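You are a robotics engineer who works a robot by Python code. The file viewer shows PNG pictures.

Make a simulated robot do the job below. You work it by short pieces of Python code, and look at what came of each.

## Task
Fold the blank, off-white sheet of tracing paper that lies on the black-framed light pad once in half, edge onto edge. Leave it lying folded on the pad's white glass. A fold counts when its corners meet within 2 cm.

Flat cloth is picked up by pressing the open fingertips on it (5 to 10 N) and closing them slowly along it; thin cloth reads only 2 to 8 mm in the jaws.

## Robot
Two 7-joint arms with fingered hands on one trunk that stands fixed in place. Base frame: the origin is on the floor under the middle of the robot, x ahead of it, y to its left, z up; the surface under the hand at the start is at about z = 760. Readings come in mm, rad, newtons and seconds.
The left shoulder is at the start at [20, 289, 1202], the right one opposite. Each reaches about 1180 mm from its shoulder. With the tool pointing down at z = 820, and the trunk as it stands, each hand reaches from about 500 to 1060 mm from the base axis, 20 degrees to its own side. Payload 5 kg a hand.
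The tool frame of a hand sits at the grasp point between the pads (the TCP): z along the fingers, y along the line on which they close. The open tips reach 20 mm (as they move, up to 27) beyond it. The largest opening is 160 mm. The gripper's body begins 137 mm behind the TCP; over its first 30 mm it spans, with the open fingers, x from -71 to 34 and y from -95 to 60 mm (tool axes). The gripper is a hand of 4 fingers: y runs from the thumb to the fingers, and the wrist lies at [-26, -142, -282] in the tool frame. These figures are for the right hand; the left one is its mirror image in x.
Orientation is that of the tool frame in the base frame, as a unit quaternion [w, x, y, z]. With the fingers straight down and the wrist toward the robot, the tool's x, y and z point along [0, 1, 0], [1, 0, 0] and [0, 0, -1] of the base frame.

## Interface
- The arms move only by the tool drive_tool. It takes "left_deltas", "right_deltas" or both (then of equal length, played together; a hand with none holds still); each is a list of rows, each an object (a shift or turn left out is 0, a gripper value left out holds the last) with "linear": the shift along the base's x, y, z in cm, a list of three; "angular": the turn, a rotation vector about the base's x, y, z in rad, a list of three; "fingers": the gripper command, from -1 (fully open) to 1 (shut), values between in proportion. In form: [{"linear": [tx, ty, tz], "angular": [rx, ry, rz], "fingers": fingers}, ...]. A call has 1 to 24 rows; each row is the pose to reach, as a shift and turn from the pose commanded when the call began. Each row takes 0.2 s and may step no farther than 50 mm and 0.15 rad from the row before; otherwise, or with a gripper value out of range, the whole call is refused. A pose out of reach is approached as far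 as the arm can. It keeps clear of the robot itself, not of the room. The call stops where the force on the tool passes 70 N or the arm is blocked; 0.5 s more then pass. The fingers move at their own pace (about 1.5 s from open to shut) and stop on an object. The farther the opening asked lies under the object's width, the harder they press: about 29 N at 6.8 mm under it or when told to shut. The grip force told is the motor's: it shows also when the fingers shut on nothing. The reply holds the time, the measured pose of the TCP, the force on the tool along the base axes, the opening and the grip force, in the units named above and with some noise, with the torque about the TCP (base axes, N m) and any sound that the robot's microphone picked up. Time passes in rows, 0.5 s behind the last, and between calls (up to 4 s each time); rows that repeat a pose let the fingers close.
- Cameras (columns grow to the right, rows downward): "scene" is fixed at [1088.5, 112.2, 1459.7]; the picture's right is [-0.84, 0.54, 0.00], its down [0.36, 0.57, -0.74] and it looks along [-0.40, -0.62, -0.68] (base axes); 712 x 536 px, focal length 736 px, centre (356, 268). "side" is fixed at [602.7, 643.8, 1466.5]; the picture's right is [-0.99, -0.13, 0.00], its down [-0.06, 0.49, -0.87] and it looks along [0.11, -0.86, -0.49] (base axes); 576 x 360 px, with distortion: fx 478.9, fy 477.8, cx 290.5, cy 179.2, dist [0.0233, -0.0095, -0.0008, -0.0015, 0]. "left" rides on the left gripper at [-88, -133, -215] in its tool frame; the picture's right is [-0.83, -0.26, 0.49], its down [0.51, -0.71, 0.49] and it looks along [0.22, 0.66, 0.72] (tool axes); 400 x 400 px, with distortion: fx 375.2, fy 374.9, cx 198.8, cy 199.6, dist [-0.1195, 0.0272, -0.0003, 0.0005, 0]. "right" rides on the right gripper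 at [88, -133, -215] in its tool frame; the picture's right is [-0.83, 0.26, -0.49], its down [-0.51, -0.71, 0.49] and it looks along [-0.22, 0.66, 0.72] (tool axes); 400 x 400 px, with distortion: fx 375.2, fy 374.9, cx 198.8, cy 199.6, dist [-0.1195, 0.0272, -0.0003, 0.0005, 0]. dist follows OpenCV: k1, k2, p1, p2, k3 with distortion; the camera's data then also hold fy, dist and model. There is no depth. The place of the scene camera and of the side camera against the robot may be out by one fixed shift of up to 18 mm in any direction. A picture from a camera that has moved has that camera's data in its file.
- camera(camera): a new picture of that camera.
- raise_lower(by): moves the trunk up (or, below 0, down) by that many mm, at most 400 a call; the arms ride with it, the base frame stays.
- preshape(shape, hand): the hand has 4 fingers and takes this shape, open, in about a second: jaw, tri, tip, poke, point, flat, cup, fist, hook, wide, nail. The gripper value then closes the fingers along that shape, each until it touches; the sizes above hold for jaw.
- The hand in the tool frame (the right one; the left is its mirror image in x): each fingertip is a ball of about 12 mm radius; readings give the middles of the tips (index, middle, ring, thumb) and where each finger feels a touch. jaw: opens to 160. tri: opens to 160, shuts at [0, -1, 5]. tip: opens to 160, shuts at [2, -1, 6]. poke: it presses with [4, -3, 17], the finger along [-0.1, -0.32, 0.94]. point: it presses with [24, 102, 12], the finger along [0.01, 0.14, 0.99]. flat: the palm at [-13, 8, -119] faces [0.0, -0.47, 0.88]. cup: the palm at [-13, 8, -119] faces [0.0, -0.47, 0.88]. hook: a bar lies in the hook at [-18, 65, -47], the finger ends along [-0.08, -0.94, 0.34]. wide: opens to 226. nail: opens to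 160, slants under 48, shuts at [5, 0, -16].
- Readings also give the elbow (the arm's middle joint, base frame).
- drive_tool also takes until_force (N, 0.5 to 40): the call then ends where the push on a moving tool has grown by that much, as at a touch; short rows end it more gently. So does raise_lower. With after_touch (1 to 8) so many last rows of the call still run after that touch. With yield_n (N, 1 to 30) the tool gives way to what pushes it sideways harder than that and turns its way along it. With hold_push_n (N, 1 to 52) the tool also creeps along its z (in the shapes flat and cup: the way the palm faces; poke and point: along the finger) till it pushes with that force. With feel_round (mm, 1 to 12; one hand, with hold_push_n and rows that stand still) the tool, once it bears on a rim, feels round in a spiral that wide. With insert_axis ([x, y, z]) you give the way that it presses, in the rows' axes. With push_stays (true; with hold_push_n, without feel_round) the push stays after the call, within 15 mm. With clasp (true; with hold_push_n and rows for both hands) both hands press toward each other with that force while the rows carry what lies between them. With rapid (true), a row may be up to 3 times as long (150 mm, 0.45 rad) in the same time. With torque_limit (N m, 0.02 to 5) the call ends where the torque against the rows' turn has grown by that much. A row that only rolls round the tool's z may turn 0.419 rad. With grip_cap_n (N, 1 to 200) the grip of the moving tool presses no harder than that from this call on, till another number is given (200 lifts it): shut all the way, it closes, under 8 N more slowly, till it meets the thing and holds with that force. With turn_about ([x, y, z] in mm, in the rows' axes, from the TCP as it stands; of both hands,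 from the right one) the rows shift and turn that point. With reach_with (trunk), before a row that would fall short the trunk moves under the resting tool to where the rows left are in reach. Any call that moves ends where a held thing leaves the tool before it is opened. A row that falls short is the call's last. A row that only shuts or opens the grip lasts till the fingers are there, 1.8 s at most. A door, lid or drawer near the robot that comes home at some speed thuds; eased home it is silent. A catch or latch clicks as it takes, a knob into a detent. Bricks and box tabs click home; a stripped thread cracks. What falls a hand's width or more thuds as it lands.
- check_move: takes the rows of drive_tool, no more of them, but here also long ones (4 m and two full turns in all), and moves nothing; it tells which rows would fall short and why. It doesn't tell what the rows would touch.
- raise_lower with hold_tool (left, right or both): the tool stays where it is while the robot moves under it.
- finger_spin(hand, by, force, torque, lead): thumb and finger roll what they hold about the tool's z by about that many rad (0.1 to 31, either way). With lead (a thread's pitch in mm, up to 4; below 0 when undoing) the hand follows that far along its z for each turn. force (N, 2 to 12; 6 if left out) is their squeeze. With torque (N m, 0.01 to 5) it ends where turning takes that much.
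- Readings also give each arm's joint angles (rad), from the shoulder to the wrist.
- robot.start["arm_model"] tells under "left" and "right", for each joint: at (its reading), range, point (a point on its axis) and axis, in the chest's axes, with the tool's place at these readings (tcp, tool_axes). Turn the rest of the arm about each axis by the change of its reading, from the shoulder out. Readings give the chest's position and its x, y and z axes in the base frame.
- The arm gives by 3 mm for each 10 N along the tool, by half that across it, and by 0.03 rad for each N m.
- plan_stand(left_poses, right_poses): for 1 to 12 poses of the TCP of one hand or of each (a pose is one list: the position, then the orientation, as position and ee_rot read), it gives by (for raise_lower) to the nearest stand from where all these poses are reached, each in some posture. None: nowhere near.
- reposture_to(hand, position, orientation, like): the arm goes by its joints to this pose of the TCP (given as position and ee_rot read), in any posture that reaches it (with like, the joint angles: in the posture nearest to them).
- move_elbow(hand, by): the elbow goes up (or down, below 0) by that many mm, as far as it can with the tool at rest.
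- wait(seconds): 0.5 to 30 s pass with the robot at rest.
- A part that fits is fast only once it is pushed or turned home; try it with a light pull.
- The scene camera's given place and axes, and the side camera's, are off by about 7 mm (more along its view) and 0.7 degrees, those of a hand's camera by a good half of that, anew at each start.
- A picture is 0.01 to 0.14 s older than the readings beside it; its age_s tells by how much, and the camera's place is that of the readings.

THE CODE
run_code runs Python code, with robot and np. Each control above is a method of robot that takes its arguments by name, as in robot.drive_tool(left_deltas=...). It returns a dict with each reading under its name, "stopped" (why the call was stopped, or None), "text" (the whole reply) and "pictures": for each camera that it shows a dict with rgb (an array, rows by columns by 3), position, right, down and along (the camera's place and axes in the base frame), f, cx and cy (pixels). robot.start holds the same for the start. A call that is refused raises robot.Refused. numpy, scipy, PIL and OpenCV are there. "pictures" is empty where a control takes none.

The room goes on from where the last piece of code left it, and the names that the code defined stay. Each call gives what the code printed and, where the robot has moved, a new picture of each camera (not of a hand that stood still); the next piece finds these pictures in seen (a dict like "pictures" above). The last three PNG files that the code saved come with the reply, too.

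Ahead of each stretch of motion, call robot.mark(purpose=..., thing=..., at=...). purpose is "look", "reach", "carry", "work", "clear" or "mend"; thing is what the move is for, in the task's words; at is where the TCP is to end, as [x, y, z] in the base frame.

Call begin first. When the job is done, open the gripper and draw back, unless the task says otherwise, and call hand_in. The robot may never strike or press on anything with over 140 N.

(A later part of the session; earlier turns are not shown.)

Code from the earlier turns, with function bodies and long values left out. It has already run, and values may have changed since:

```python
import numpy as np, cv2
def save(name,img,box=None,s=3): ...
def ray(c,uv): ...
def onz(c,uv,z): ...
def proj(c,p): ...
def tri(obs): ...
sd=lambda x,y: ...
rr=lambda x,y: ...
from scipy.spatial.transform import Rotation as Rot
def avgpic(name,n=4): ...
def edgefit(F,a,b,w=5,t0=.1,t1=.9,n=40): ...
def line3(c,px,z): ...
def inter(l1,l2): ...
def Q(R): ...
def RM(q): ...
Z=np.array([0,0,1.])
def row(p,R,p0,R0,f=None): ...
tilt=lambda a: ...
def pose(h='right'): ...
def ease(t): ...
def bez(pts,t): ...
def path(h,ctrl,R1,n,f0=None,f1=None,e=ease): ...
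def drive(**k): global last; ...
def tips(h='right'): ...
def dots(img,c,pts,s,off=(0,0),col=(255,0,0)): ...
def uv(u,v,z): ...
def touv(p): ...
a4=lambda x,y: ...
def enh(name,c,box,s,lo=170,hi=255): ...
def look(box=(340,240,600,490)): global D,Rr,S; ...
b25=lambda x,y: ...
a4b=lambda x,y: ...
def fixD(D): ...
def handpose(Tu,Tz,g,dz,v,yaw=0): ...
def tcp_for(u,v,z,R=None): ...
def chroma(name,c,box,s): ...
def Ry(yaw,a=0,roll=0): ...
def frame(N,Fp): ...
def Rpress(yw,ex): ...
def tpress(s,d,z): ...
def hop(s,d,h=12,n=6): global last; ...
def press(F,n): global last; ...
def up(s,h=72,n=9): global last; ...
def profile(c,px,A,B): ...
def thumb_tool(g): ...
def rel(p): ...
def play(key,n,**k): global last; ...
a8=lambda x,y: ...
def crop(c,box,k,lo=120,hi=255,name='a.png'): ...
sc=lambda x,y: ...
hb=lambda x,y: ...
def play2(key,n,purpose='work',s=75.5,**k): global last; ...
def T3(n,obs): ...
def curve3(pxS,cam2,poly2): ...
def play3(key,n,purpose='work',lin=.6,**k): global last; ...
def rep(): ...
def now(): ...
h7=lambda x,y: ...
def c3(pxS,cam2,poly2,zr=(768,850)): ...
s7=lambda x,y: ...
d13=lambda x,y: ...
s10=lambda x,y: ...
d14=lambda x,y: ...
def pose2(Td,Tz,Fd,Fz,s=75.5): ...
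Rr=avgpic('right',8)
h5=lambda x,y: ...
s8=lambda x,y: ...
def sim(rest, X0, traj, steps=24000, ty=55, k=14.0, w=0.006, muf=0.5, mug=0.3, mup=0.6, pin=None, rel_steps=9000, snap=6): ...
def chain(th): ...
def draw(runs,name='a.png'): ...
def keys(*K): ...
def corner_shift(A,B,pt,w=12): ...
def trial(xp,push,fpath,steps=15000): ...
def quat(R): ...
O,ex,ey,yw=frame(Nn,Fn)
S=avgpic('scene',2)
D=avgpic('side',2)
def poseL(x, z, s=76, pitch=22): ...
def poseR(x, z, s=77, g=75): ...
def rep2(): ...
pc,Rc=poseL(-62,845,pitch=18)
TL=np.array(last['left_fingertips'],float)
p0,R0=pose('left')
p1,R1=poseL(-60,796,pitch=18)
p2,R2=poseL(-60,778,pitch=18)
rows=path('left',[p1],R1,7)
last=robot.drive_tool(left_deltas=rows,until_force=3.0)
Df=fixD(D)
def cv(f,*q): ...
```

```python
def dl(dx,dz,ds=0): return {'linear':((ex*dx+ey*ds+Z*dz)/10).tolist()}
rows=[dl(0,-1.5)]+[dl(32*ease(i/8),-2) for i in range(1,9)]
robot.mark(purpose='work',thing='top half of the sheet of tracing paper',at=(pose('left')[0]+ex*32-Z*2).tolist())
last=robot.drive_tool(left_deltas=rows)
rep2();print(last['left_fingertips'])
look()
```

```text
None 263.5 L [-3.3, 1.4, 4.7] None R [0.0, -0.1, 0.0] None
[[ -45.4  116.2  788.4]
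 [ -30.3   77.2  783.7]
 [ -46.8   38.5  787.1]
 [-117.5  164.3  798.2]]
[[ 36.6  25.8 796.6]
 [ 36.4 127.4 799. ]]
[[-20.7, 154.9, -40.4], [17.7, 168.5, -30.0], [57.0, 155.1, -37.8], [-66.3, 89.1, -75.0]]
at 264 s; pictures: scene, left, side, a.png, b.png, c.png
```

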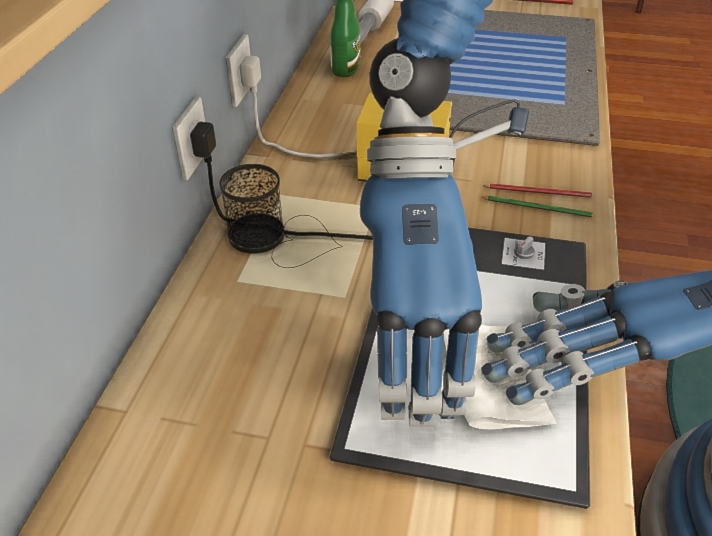

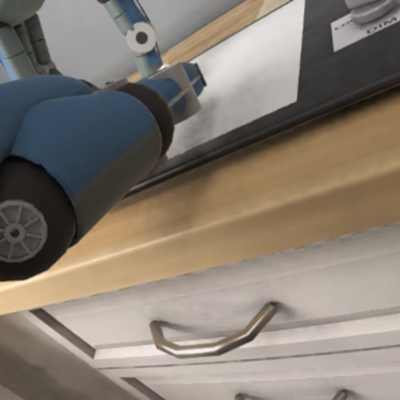

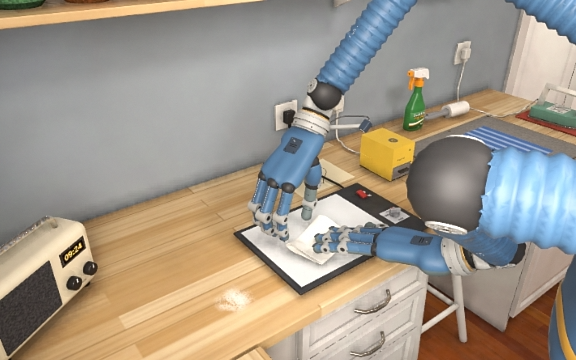

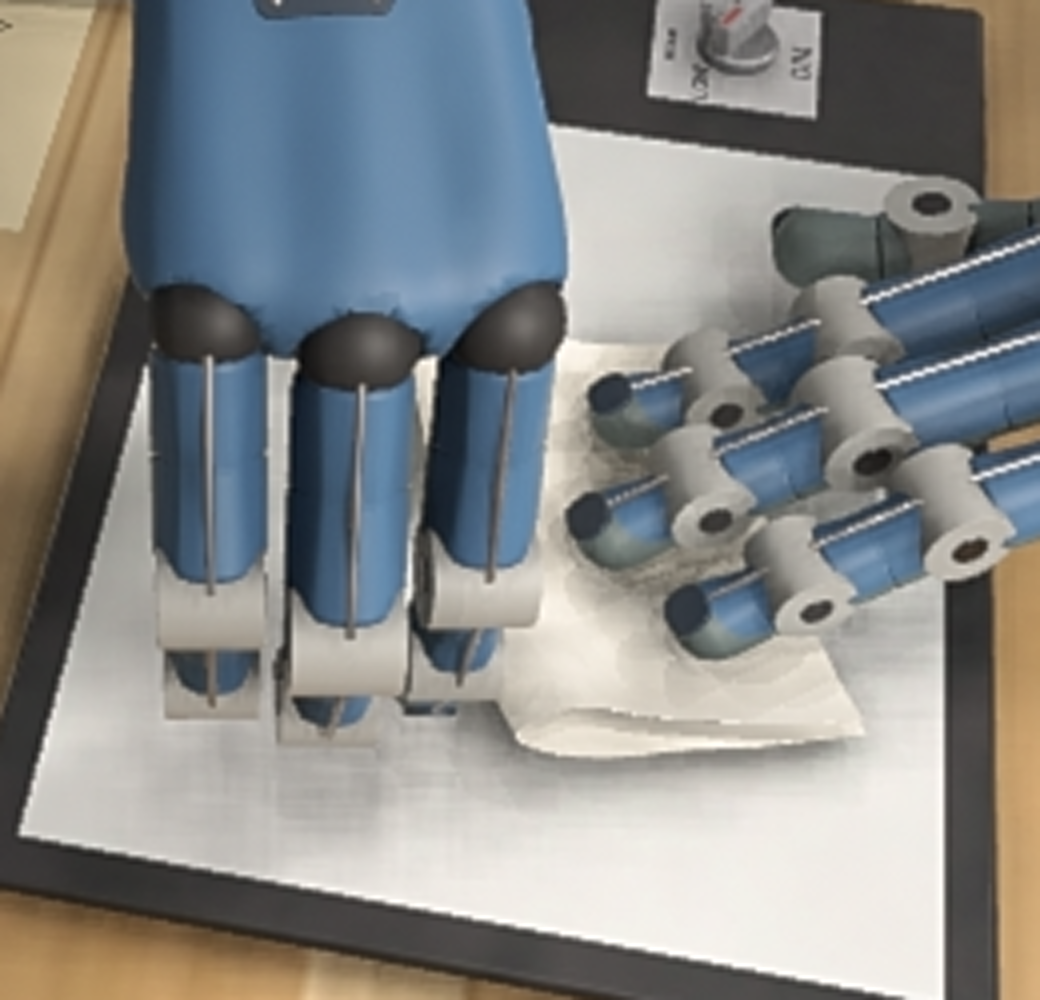

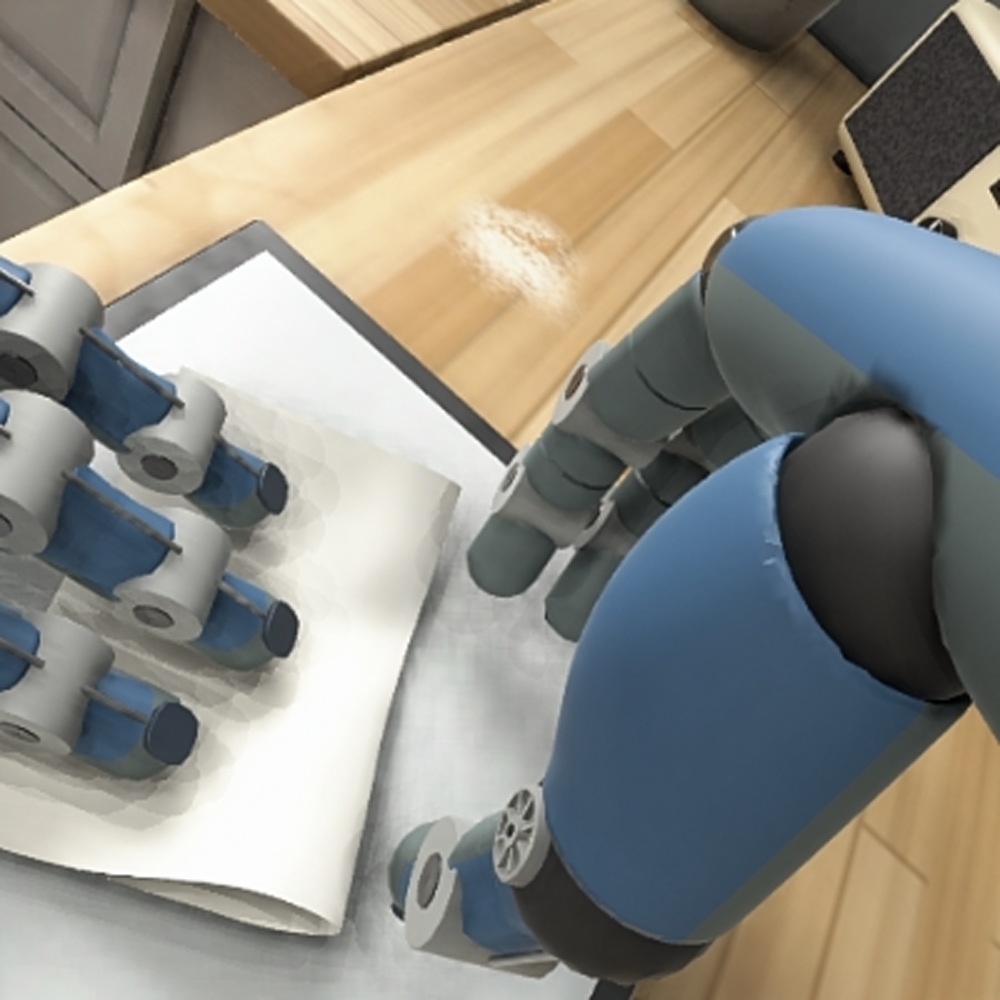

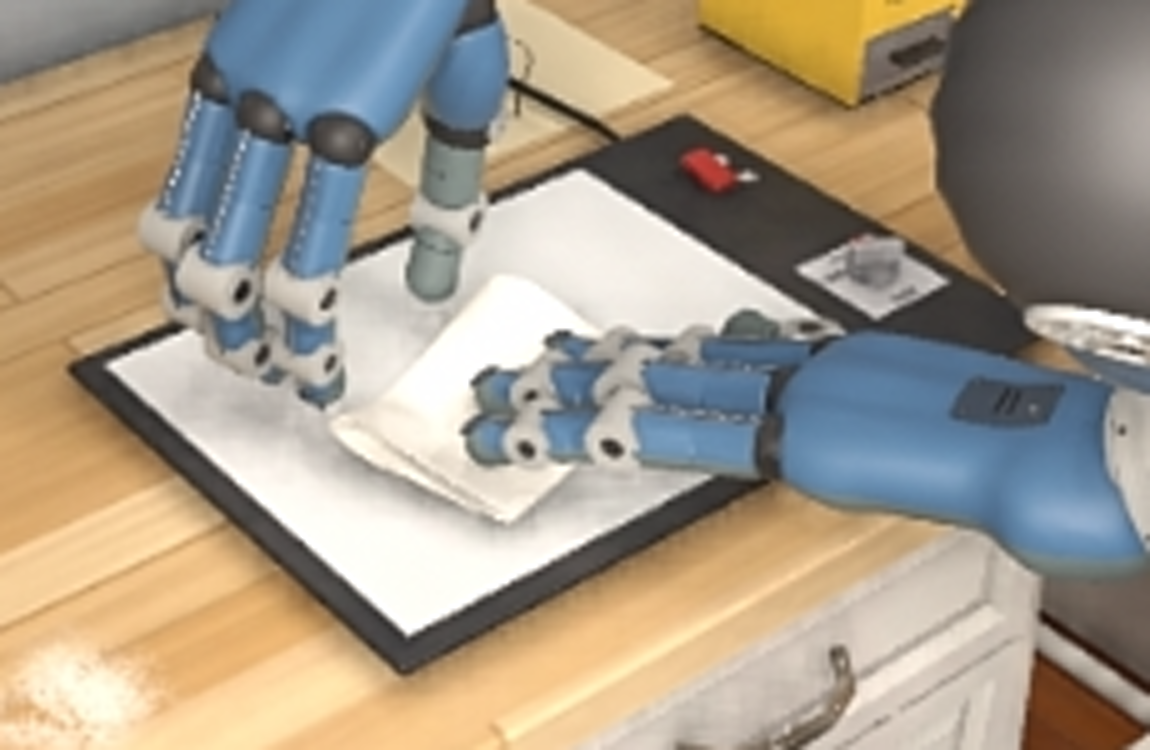

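```python
Df=fixD(D)
T3('near crease',[(S,a4(513,735)),(Rr,b25(460,485)),(Df,sd(331,428))])
T3('far crease',[(Rr,b25(340,935)),(Df,sd(497,275))])
T3('near corner',[(S,a4(865,733)),(Df,sd(508,523))])
crop(S,(450,380,580,450),9,150,255,'a.png')
crop(D,(275,225,345,275),14,150,255,'c.png')
crop(Rr,(0,300,170,400),6,100,255,'b.png')
```

```text
near crease [ 15.2   6.7 791.7] [0.7 0.3 0.6]
far crease [ 10.4 151.4 796.7] [1.8 1.8]
near corner [-82.7  -1.2 784.2] [0.9 0.9]
at 264 s; pictures: a.png, c.png, b.png
```

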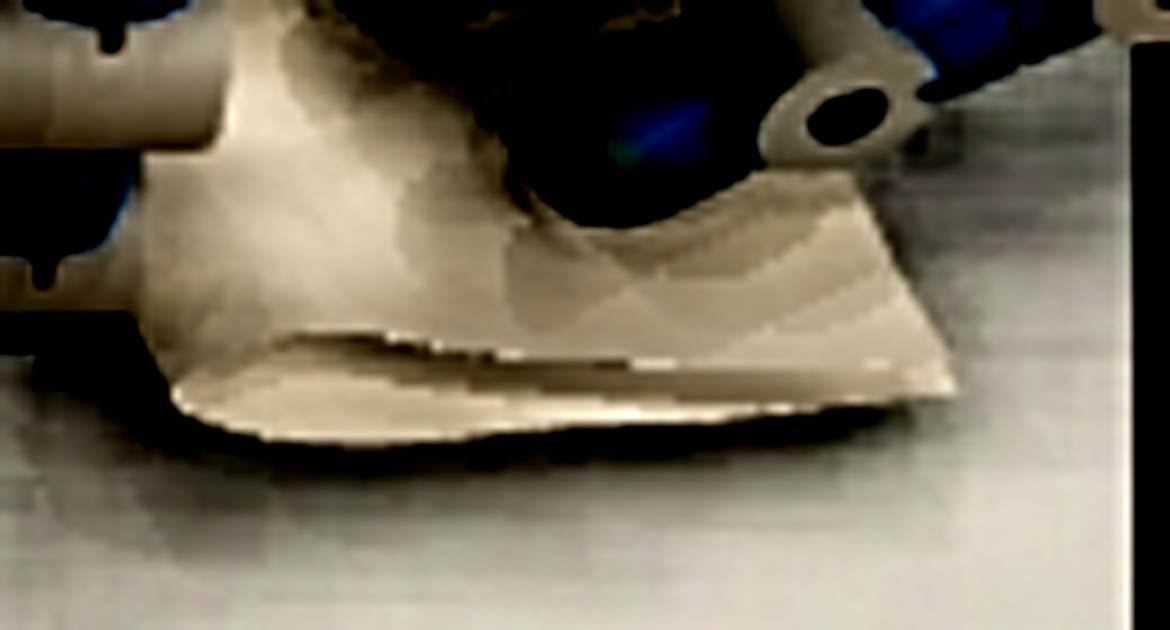

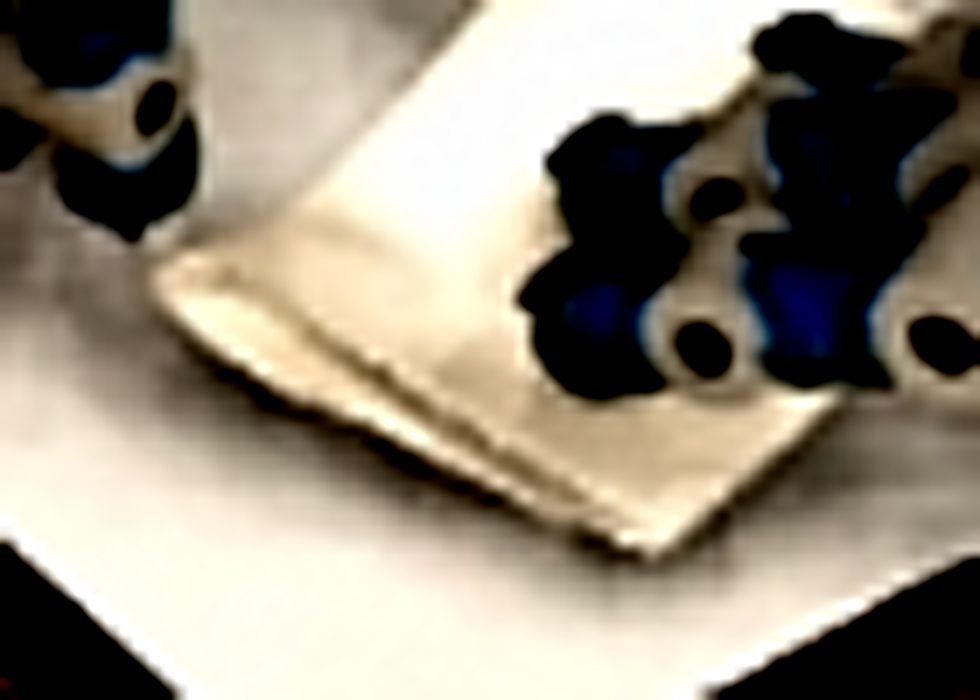

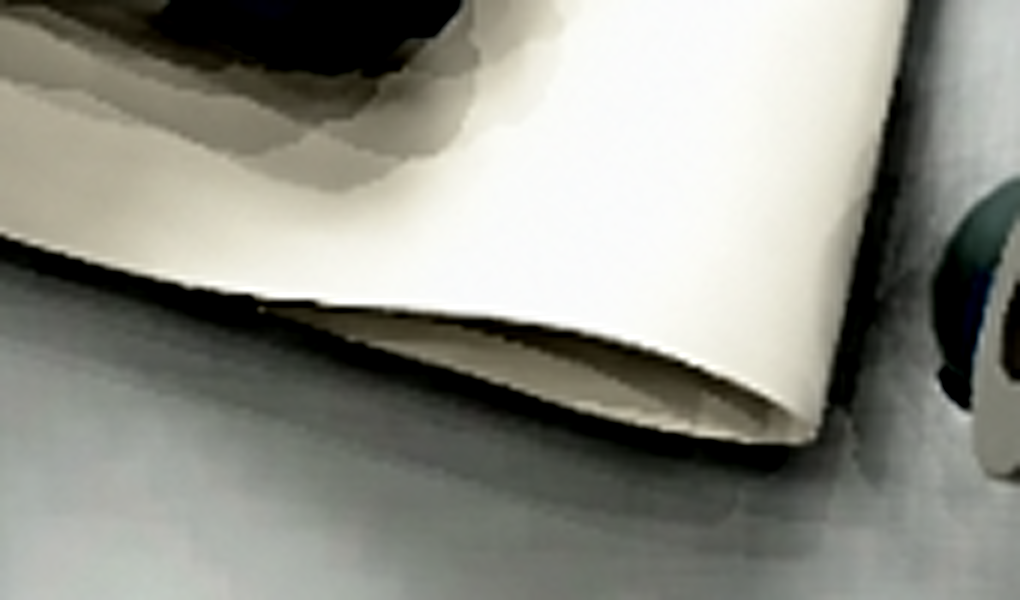

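```python
rows=[dl(24*t,0) for t in (.2,.5,.8,1)]
robot.mark(purpose='work',thing='top half of the sheet of tracing paper',at=(pose('left')[0]+ex*24).tolist())
last=robot.drive_tool(left_deltas=rows)
rep2();print(last['left_fingertips'])
look()
```

```text
None 264.8 L [-2.9, 0.7, 5.3] None R [-0.3, 0.0, 0.4] None
[[-24.3 116.8 787.6]
 [ -9.3  76.5 783.6]
 [-25.9  39.1 786.4]
 [-96.3 165.  797.3]]
[[ 36.6  25.7 796.7]
 [ 36.4 127.3 799.1]]
[[-20.7, 154.9, -40.4], [19.0, 168.8, -30.6], [57.0, 155.1, -37.8], [-66.3, 89.1, -75.0]]
at 265 s; pictures: scene, left, side, a.png, b.png, c.png
```

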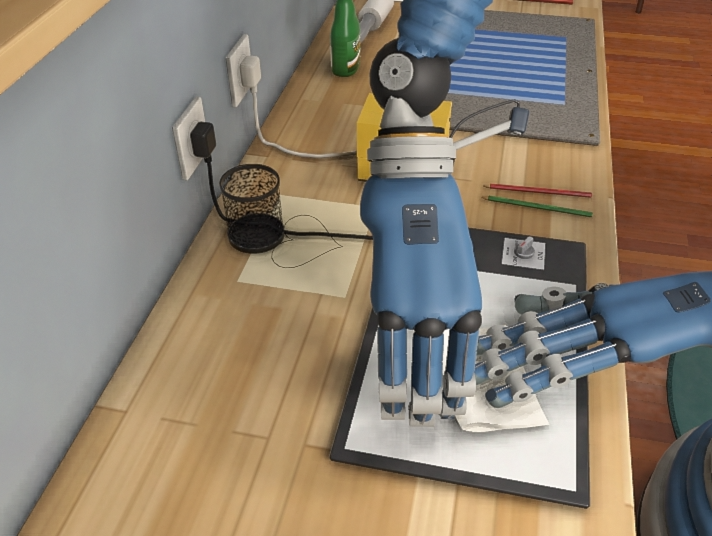

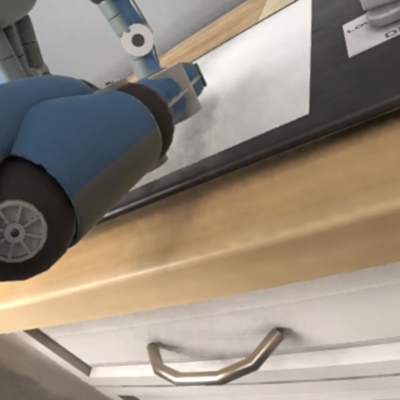

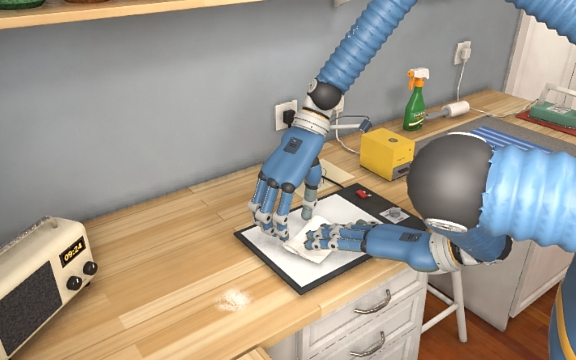

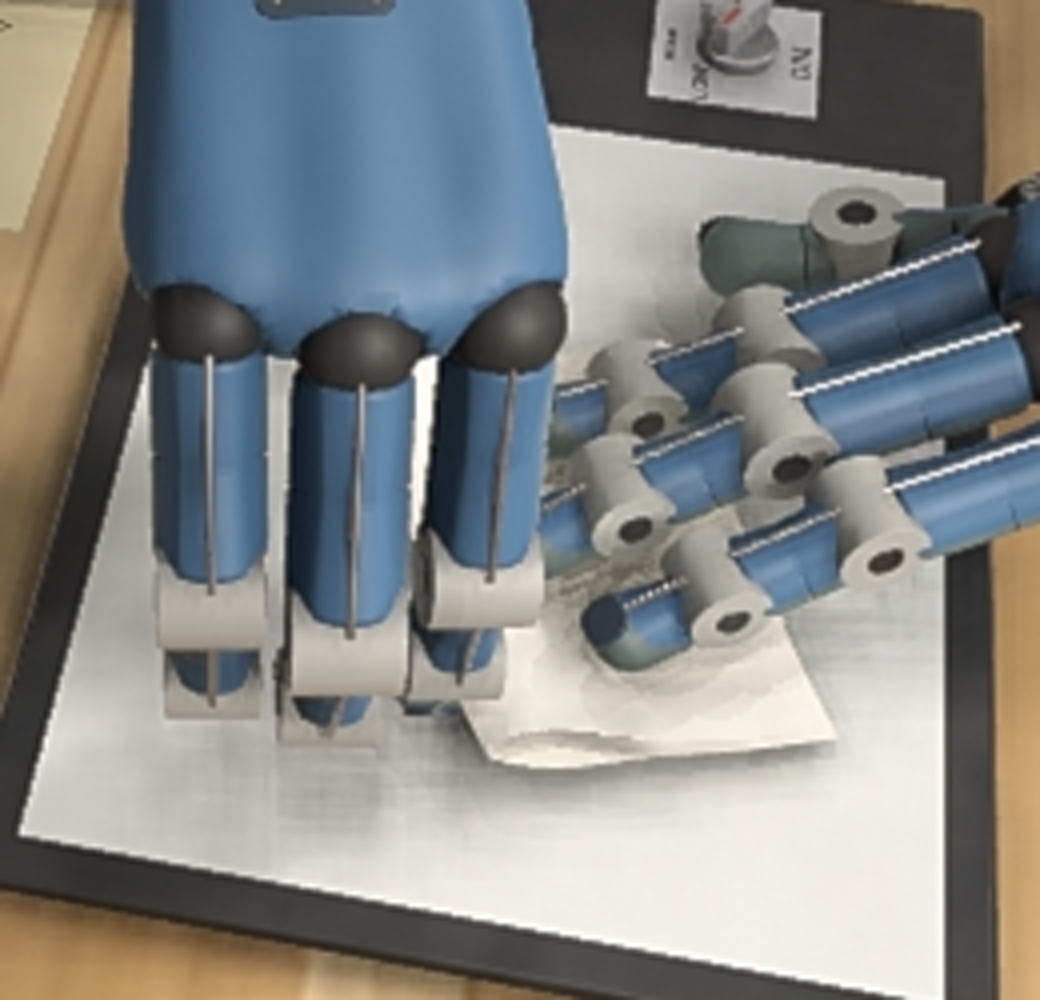

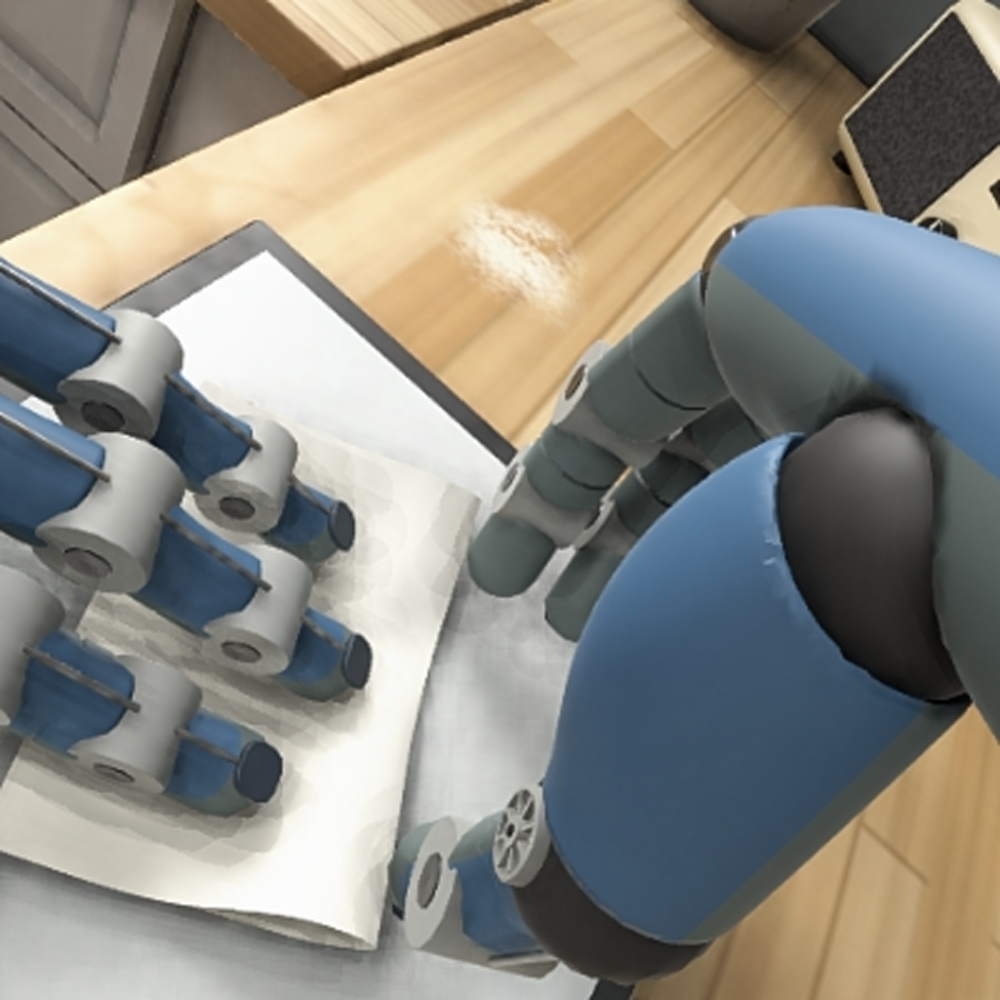

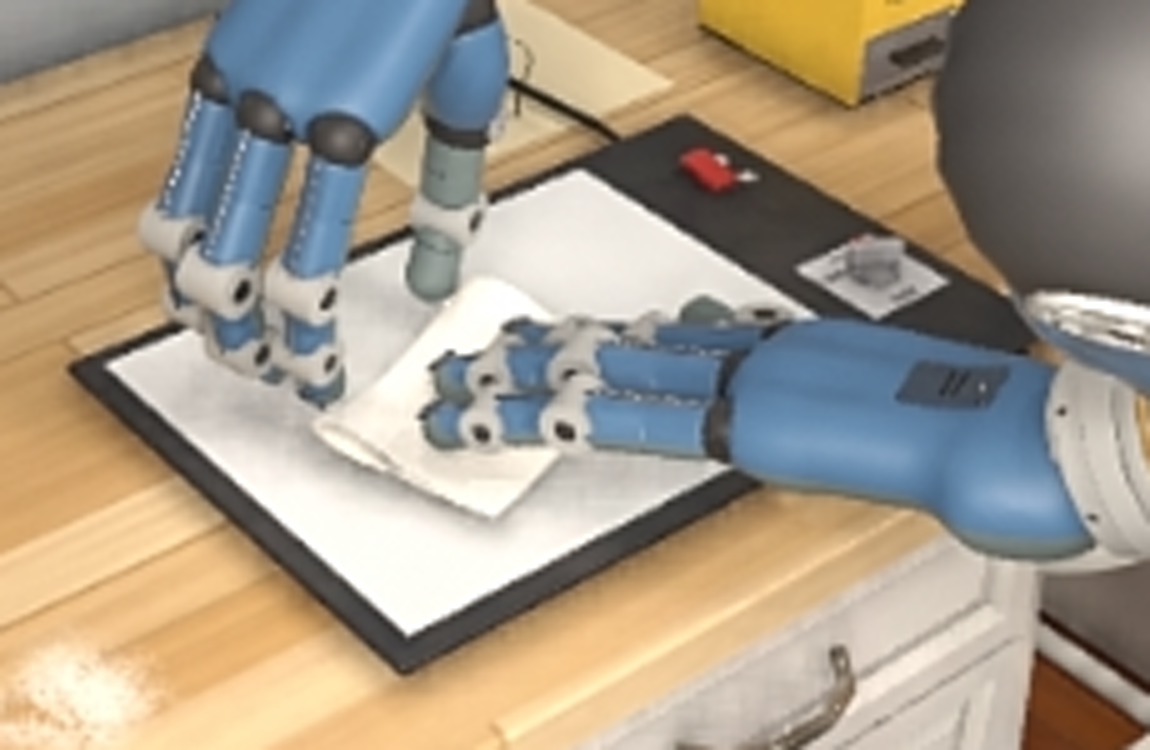

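```python
import linecache,re
ks=[k for k in linecache.cache if re.match(r'code\d+$',k)]
ks.sort(key=lambda k:int(k[4:]))
print(len(ks),ks[:3],ks[-3:])
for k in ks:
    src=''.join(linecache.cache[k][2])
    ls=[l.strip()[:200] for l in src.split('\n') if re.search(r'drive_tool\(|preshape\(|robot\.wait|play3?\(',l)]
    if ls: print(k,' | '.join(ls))
```

```text
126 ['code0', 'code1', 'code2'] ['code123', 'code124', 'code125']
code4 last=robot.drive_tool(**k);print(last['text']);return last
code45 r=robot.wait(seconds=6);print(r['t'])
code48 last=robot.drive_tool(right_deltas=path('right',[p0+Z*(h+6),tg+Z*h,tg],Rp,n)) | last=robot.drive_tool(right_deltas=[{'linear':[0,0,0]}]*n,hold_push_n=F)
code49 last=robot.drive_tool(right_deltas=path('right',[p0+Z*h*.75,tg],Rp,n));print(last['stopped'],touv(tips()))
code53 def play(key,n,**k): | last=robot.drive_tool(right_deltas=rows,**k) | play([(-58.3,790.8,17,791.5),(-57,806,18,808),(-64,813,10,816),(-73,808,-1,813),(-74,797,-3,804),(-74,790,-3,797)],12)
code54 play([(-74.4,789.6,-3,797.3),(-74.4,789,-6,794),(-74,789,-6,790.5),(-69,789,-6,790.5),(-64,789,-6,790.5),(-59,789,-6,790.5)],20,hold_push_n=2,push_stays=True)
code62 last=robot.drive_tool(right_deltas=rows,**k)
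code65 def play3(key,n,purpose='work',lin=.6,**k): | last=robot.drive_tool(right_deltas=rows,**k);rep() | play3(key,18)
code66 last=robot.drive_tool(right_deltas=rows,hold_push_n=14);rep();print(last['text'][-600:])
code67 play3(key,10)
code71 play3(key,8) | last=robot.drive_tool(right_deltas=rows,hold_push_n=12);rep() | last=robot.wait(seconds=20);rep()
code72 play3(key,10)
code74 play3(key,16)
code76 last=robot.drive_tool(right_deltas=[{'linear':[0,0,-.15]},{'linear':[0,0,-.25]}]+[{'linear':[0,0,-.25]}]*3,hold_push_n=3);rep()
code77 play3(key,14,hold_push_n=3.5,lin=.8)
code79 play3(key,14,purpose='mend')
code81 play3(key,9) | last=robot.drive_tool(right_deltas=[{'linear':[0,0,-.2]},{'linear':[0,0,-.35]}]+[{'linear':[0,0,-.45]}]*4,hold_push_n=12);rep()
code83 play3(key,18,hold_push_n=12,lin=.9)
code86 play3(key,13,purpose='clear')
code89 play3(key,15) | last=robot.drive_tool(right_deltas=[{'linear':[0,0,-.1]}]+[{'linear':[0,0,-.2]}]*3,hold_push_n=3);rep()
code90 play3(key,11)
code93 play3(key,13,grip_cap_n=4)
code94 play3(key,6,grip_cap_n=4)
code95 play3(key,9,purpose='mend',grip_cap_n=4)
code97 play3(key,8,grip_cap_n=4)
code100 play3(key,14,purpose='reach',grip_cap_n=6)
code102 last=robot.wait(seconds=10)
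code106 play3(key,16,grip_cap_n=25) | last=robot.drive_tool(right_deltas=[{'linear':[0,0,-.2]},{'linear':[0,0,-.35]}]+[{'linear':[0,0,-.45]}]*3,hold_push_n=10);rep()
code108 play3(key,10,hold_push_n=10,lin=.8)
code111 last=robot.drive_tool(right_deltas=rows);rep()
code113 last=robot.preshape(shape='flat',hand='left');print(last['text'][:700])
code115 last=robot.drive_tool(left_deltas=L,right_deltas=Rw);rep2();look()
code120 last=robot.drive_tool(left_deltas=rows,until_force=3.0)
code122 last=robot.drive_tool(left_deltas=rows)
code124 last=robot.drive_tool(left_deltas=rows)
at 265 s; pictures: none, as the robot has not moved
```

```python
import time;t0=time.time()
rest=[0,0,12,116,38,-7,0]
Xf=sim(rest,chain(rest),lambda t:[[-60,60]],steps=60,rel_steps=9000,snap=1)[0][-1][0];print(Xf.T)
runs=[]
for xc,hc,hp,xe in [(48,22,15,76),(48,27,15,76),(42,26,15,74),(54,22,15,80),(48,32,17,76)]:
    K=keys((-13,18,xc,55,125,hp),(-13,18,xc,hc,120,hp),(-13,18,xc,hc,108,hp),(-13,16,xc,hc,96,hp),(-13,15,xc,hc,86,hp),(-13,15,xc,hc,xe,hp),(-13,15,xc,hc,xe,hp))
    o,r=sim(rest,Xf,K,steps=21000,muf=.55,mug=.5,mup=.5,rel_steps=8000);runs.append(o);print(r.round(),time.time()-t0)
draw(runs)
```

```text
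[[100.   75.   50.   25.    0.7  18.   42.9  67.4  91.9]
 [  1.    1.    1.    1.    6.8  24.9  27.3  32.2  37. ]]
[  0.   0.  12. 116.  38.  -7.   0.] 4.553047180175781
[  0.   0.  12. 116.  38.  -7.   0.] 7.622246742248535
[  0.   0.  12. 116.  38.  -7.   0.] 10.88238525390625
[  0.   0.  12. 116.  38.  -7.   0.] 13.98620343208313
[  0.   0.  12. 116.  38.  11.   0.] 17.421494245529175
at 265 s; pictures: a.png
```

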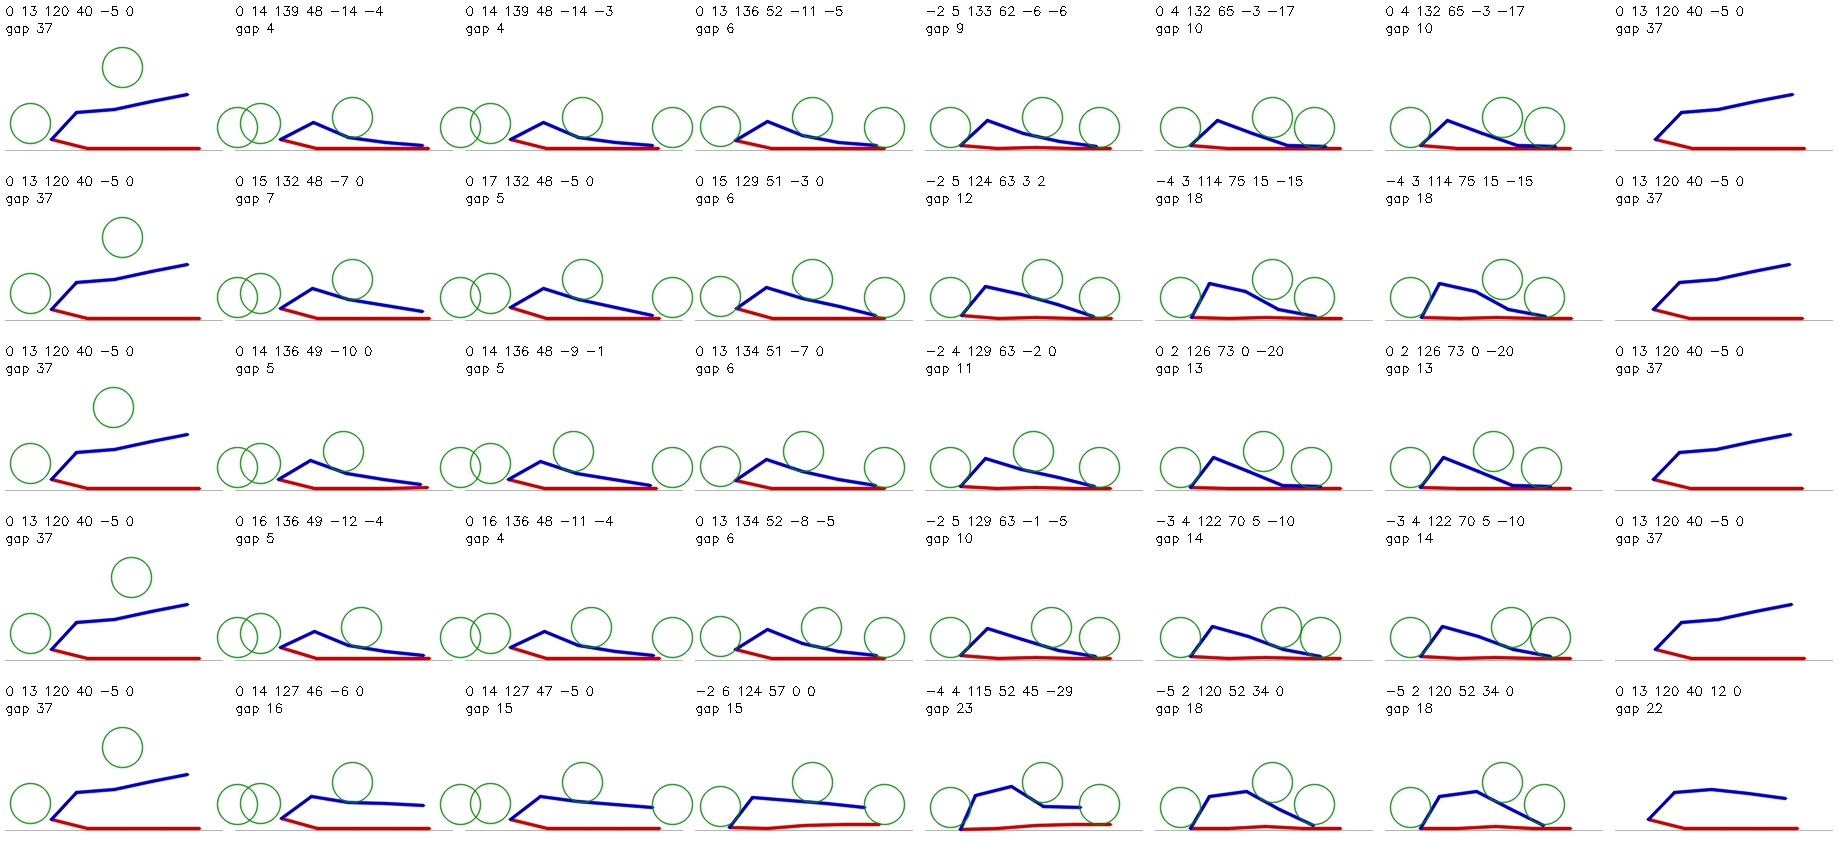

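```python
rest=[0,0,12,111,37,-7,0]
Xf=sim(rest,chain(rest),lambda t:[[-60,60]],steps=60,rel_steps=9000,snap=1)[0][-1][0];print(Xf.T)
def pinchrun(K,steps=18000,rest=rest,X0=None,grip=10):
    # K rows: backstop x,z, pinch x,z, tilt(deg)
    K=np.array(K,float);ts=np.linspace(0,1,len(K))
    def at(t): return [np.interp(t,ts,K[:,j]) for j in range(K.shape[1])]
    def balls(t):
        bx,bz,x,z,a=at(t)[:5];a=np.radians(a);n=np.array([-np.sin(a),np.cos(a)])
        B=[[bx,bz],np.array([x,z])+13.5*n,np.array([x,z])-13.5*n]
        if K.shape[1]>5:B.append(at(t)[5:7])
        return B
    def pin(t):
        bx,bz,x,z,a=at(t)[:5];a=np.radians(a);d=np.array([np.cos(a),np.sin(a)])
        return [(8,np.array([x,z])+grip*d),(7,np.array([x,z])-(25-grip)*d)]
    return sim(rest,Xf if X0 is None else X0,balls,steps=steps,pin=pin,muf=.55,mug=.5,mup=.5,rel_steps=9000)
d=Xf[8]-Xf[7];a0=np.degrees(np.arctan2(d[1],d[0]));P0=Xf[8]-d*.4;print(P0,a0)
runs=[]
for z,a,xe in [(26,45,50),(26,30,52),(26,55,48),(32,45,50),(22,40,50),(26,45,44)]:
    o,r=pinchrun([(-13,16,*P0,a0),(-13,16,80,z,a),(-13,15,68,z,a),(-13,15,58,z,a),(-13,15,xe,z,a),(-13,15,xe,z,a),(-13,15,70,z,a-15)]);runs.append(o);print(z,a,xe,r.round())
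draw(runs)
```

```text
[[100.   75.   50.   25.    0.7  16.2  40.6  64.4  88.3]
 [  1.    1.    1.    1.    6.8  26.4  31.6  39.2  46.8]]
[78.7 43.8] 17.55255768740928
26 45 50 [  0.   0.  12. 111.  58. -33.   0.]
26 30 52 [  0.   0.  12. 111.  57. -39.   0.]
26 55 48 [  0.   0.  12. 111.  58. -30.   0.]
32 45 50 [  0.   0.  12. 111.  44. -43.   0.]
22 40 50 [  0.   0.  12. 111.  61. -29.   0.]
26 45 44 [  0.   0.  12. 111.  70. -46.   0.]
at 265 s; pictures: a.png
```

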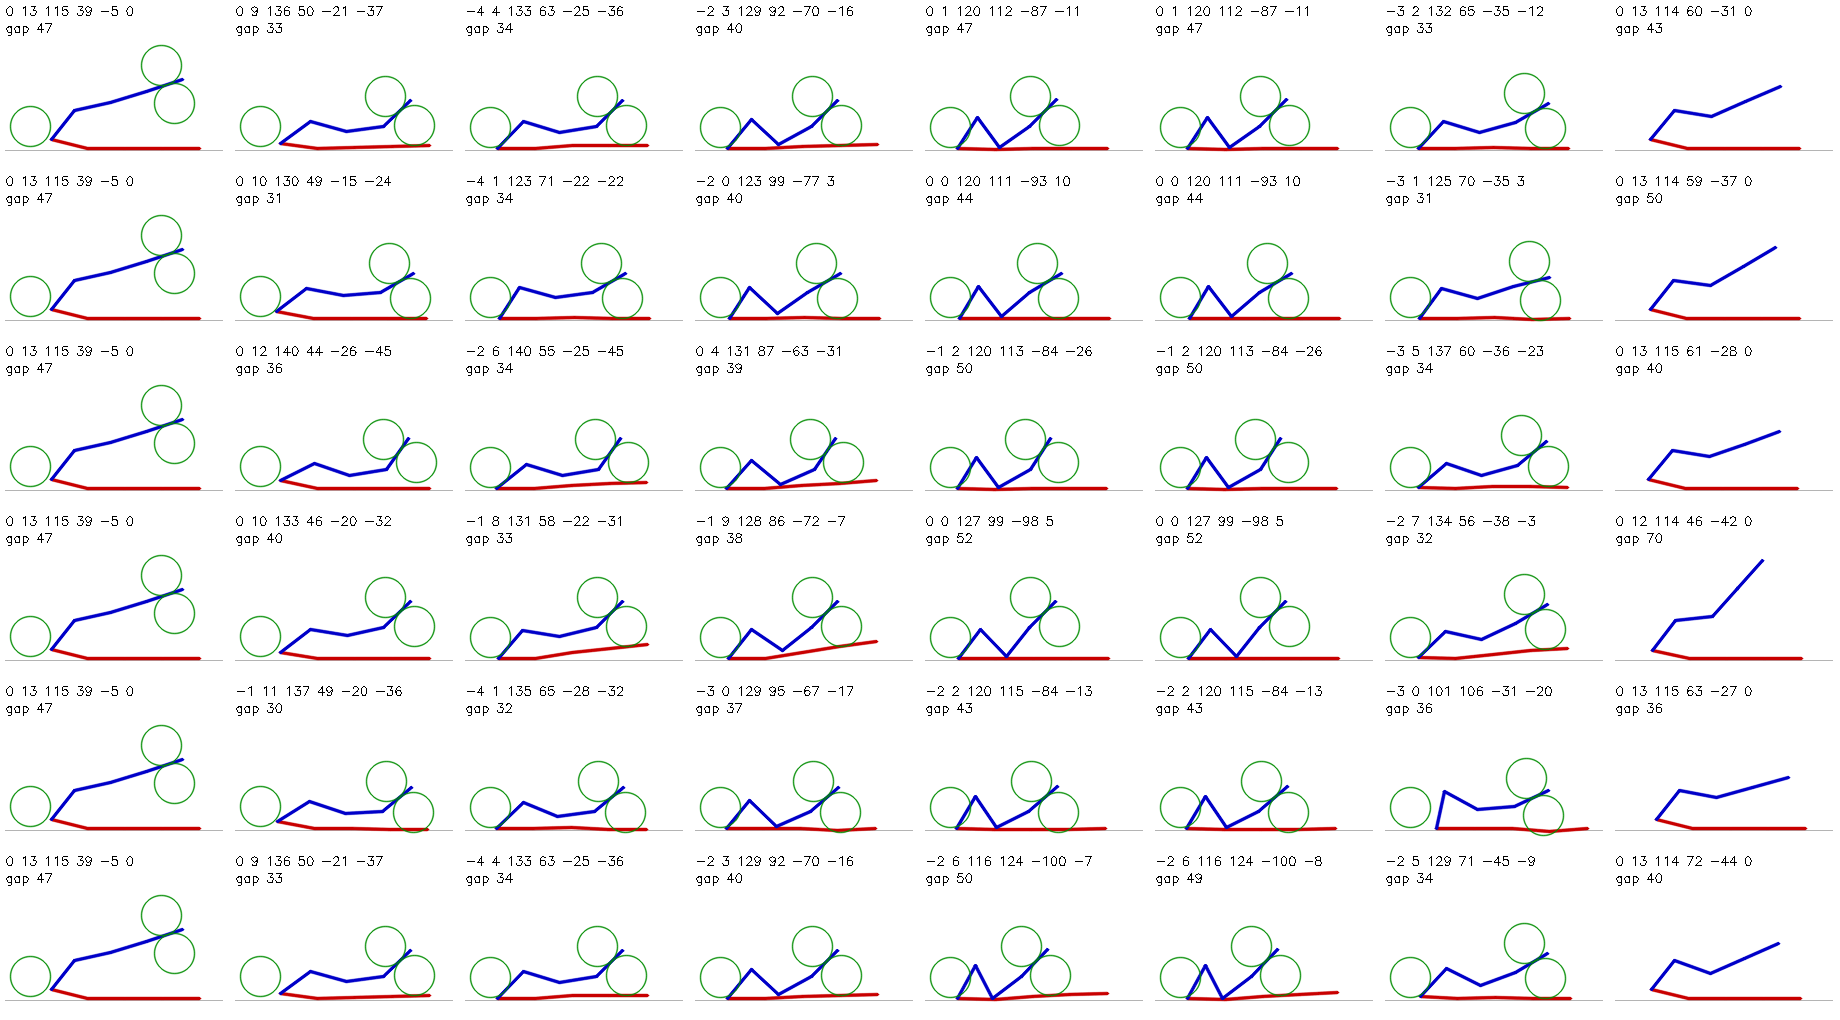

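```python
def deeprun(K,steps=18000,rest=rest,X0=None,dc=12,**kw):
    K=np.array(K,float);ts=np.linspace(0,1,len(K))
    def at(t): return [np.interp(t,ts,K[:,j]) for j in range(K.shape[1])]
    def balls(t):
        bx,bz,x,z,a=at(t)[:5];a=np.radians(a);n=np.array([-np.sin(a),np.cos(a)])
        return [[bx,bz],np.array([x,z])+13.5*n,np.array([x,z])-13.5*n]
    def pin(t):
        bx,bz,x,z,a=at(t)[:5];a=np.radians(a);d=np.array([np.cos(a),np.sin(a)])
        return [(7,np.array([x,z])+(25-dc)*d),(6,np.array([x,z])-dc*d)]
    return sim(rest,Xf if X0 is None else X0,balls,steps=steps,pin=pin,muf=.55,mug=.5,mup=.5,rel_steps=9000,**kw)
runs=[]
for dc,z,a,xe in [(12,26,45,26),(12,26,35,28),(12,26,25,30),(18,27,35,33),(7,26,45,21),(12,30,45,20)]:
    d=Xf[7]-Xf[6];a0=np.degrees(np.arctan2(d[1],d[0]));P0=Xf[6]+d*dc/25
    o,r=deeprun([(-13,16,*P0,a0),(-13,16,P0[0]-3,z,a),(-13,15,xe+14,z,a),(-13,15,xe+6,z,a),(-13,15,xe,z,a),(-13,15,xe,z,a),(-13,15,xe+14,z,a)],dc=dc);runs.append(o);print(dc,z,a,xe,r.round())
draw(runs)
```

```text
12 26 45 26 [  0.   0.  12. 111.  73. -11.   0.]
12 26 35 28 [  0.   0.  12. 111.  68.  -7.   0.]
12 26 25 30 [  0.   0.  12. 111.  56.  -7.   0.]
18 27 35 33 [  0.   0.  12. 111.  71.  -7.   0.]
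7 26 45 21 [  0.   0.  12. 111.  75.  -7.   0.]
12 30 45 20 [  0.   0.  12. 104.  94. -19.   0.]
at 265 s; pictures: a.png
```

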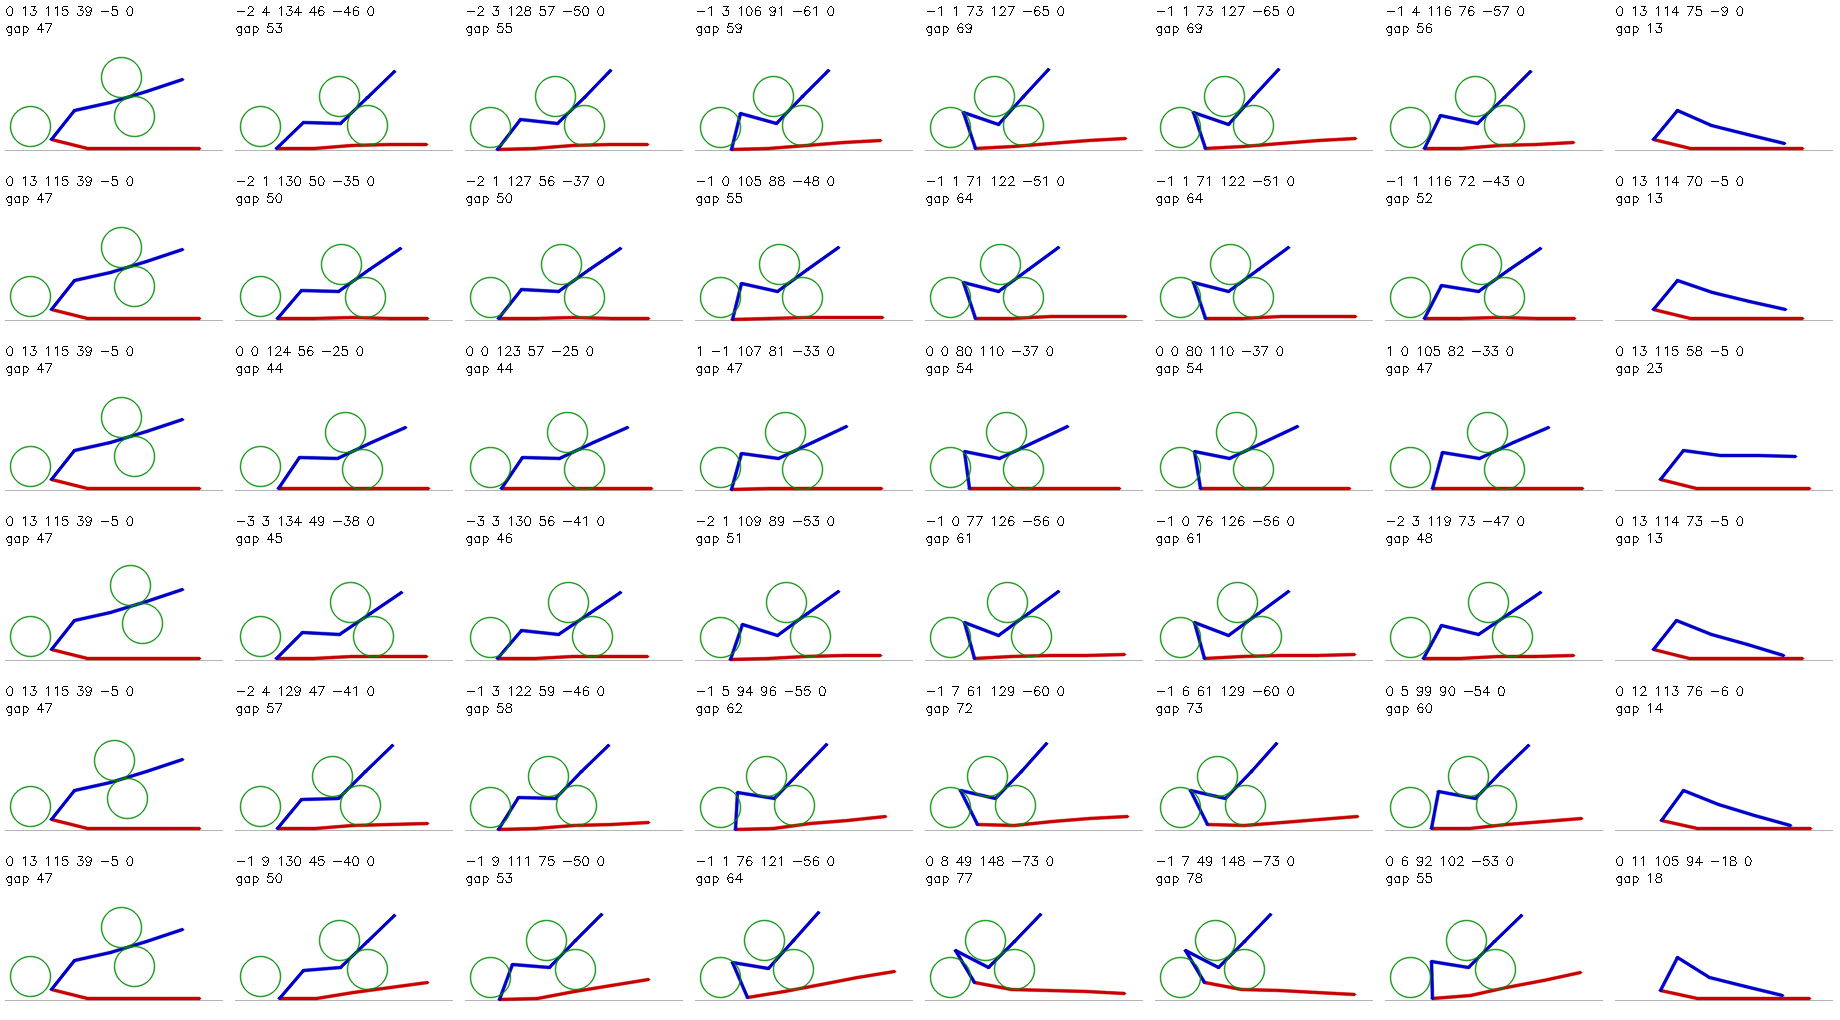

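```python
def Rj(th):
    th=np.radians(th);y=ex*np.cos(th)+Z*np.sin(th);z=ex*np.sin(th)-Z*np.cos(th);return np.stack([np.cross(y,z),y,z],1)
def poseJ(x,z,g,th=45,s=80):
    # left jaw, thumb tip centre at (x,s,z)
    R=Rj(th);return O+ex*x+ey*s+Z*z-R@np.array([0,-(g/2+13.5),4.8]),R
p0,R0=pose('left');print(rel(p0),Rot.from_matrix(Rj(18)@R0.T).as_rotvec())
tg=O+ex*-150+ey*80+Z*880
P=[(p0+Z*35,R0),(tg,Rj(45)),poseJ(-100,789,24),poseJ(-38,789,24),poseJ(-38,789,0),poseJ(-10,789,0),poseJ(-10,789,0,50)]
print(robot.check_move(left_deltas=[row(p,R,p0,R0) for p,R in P[:3]])['text'])
def q(R): x=Rot.from_matrix(R).as_quat();return [x[3],x[0],x[1],x[2]]
print(robot.plan_stand(left_poses=[list(p)+q(R) for p,R in P])['text'])
for p,R in P[2:]:
    print([ (n,touv(p+R@np.array(v,float)).round()) for n,v in dict(cam=[-88,-133,-215],wrist=[26,-142,-282],body=[0,-95,-137],b2=[0,-107,-206]).items()])
```

```text
[[-157.2   99.2  697.7]] [-0.  0. -0.]
every row is in reach
left fingertips at the last pose, as now bent (base frame): [[677.0, -304.0, 944.0], [708.0, -274.0, 947.0], [711.0, -234.0, 943.0], [592.0, -315.0, 924.0]]
by: 0.0
[('cam', array([ 84., 404., 868.])), ('wrist', array([173., 314., 909.])), ('body', array([195., 450., 840.])), ('b2', array([176., 397., 880.]))]
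[('cam', array([106., 462., 868.])), ('wrist', array([194., 372., 909.])), ('body', array([217., 509., 840.])), ('b2', array([197., 455., 880.]))]
[('cam', array([103., 454., 860.])), ('wrist', array([191., 364., 901.])), ('body', array([214., 501., 832.])), ('b2', array([194., 447., 872.]))]
[('cam', array([113., 481., 860.])), ('wrist', array([201., 391., 901.])), ('body', array([224., 527., 832.])), ('b2', array([204., 473., 872.]))]
[('cam', array([111., 476., 839.])), ('wrist', array([198., 382., 875.])), ('body', array([223., 524., 818.])), ('b2', array([202., 467., 853.]))]
at 265 s; pictures: scene, side
```

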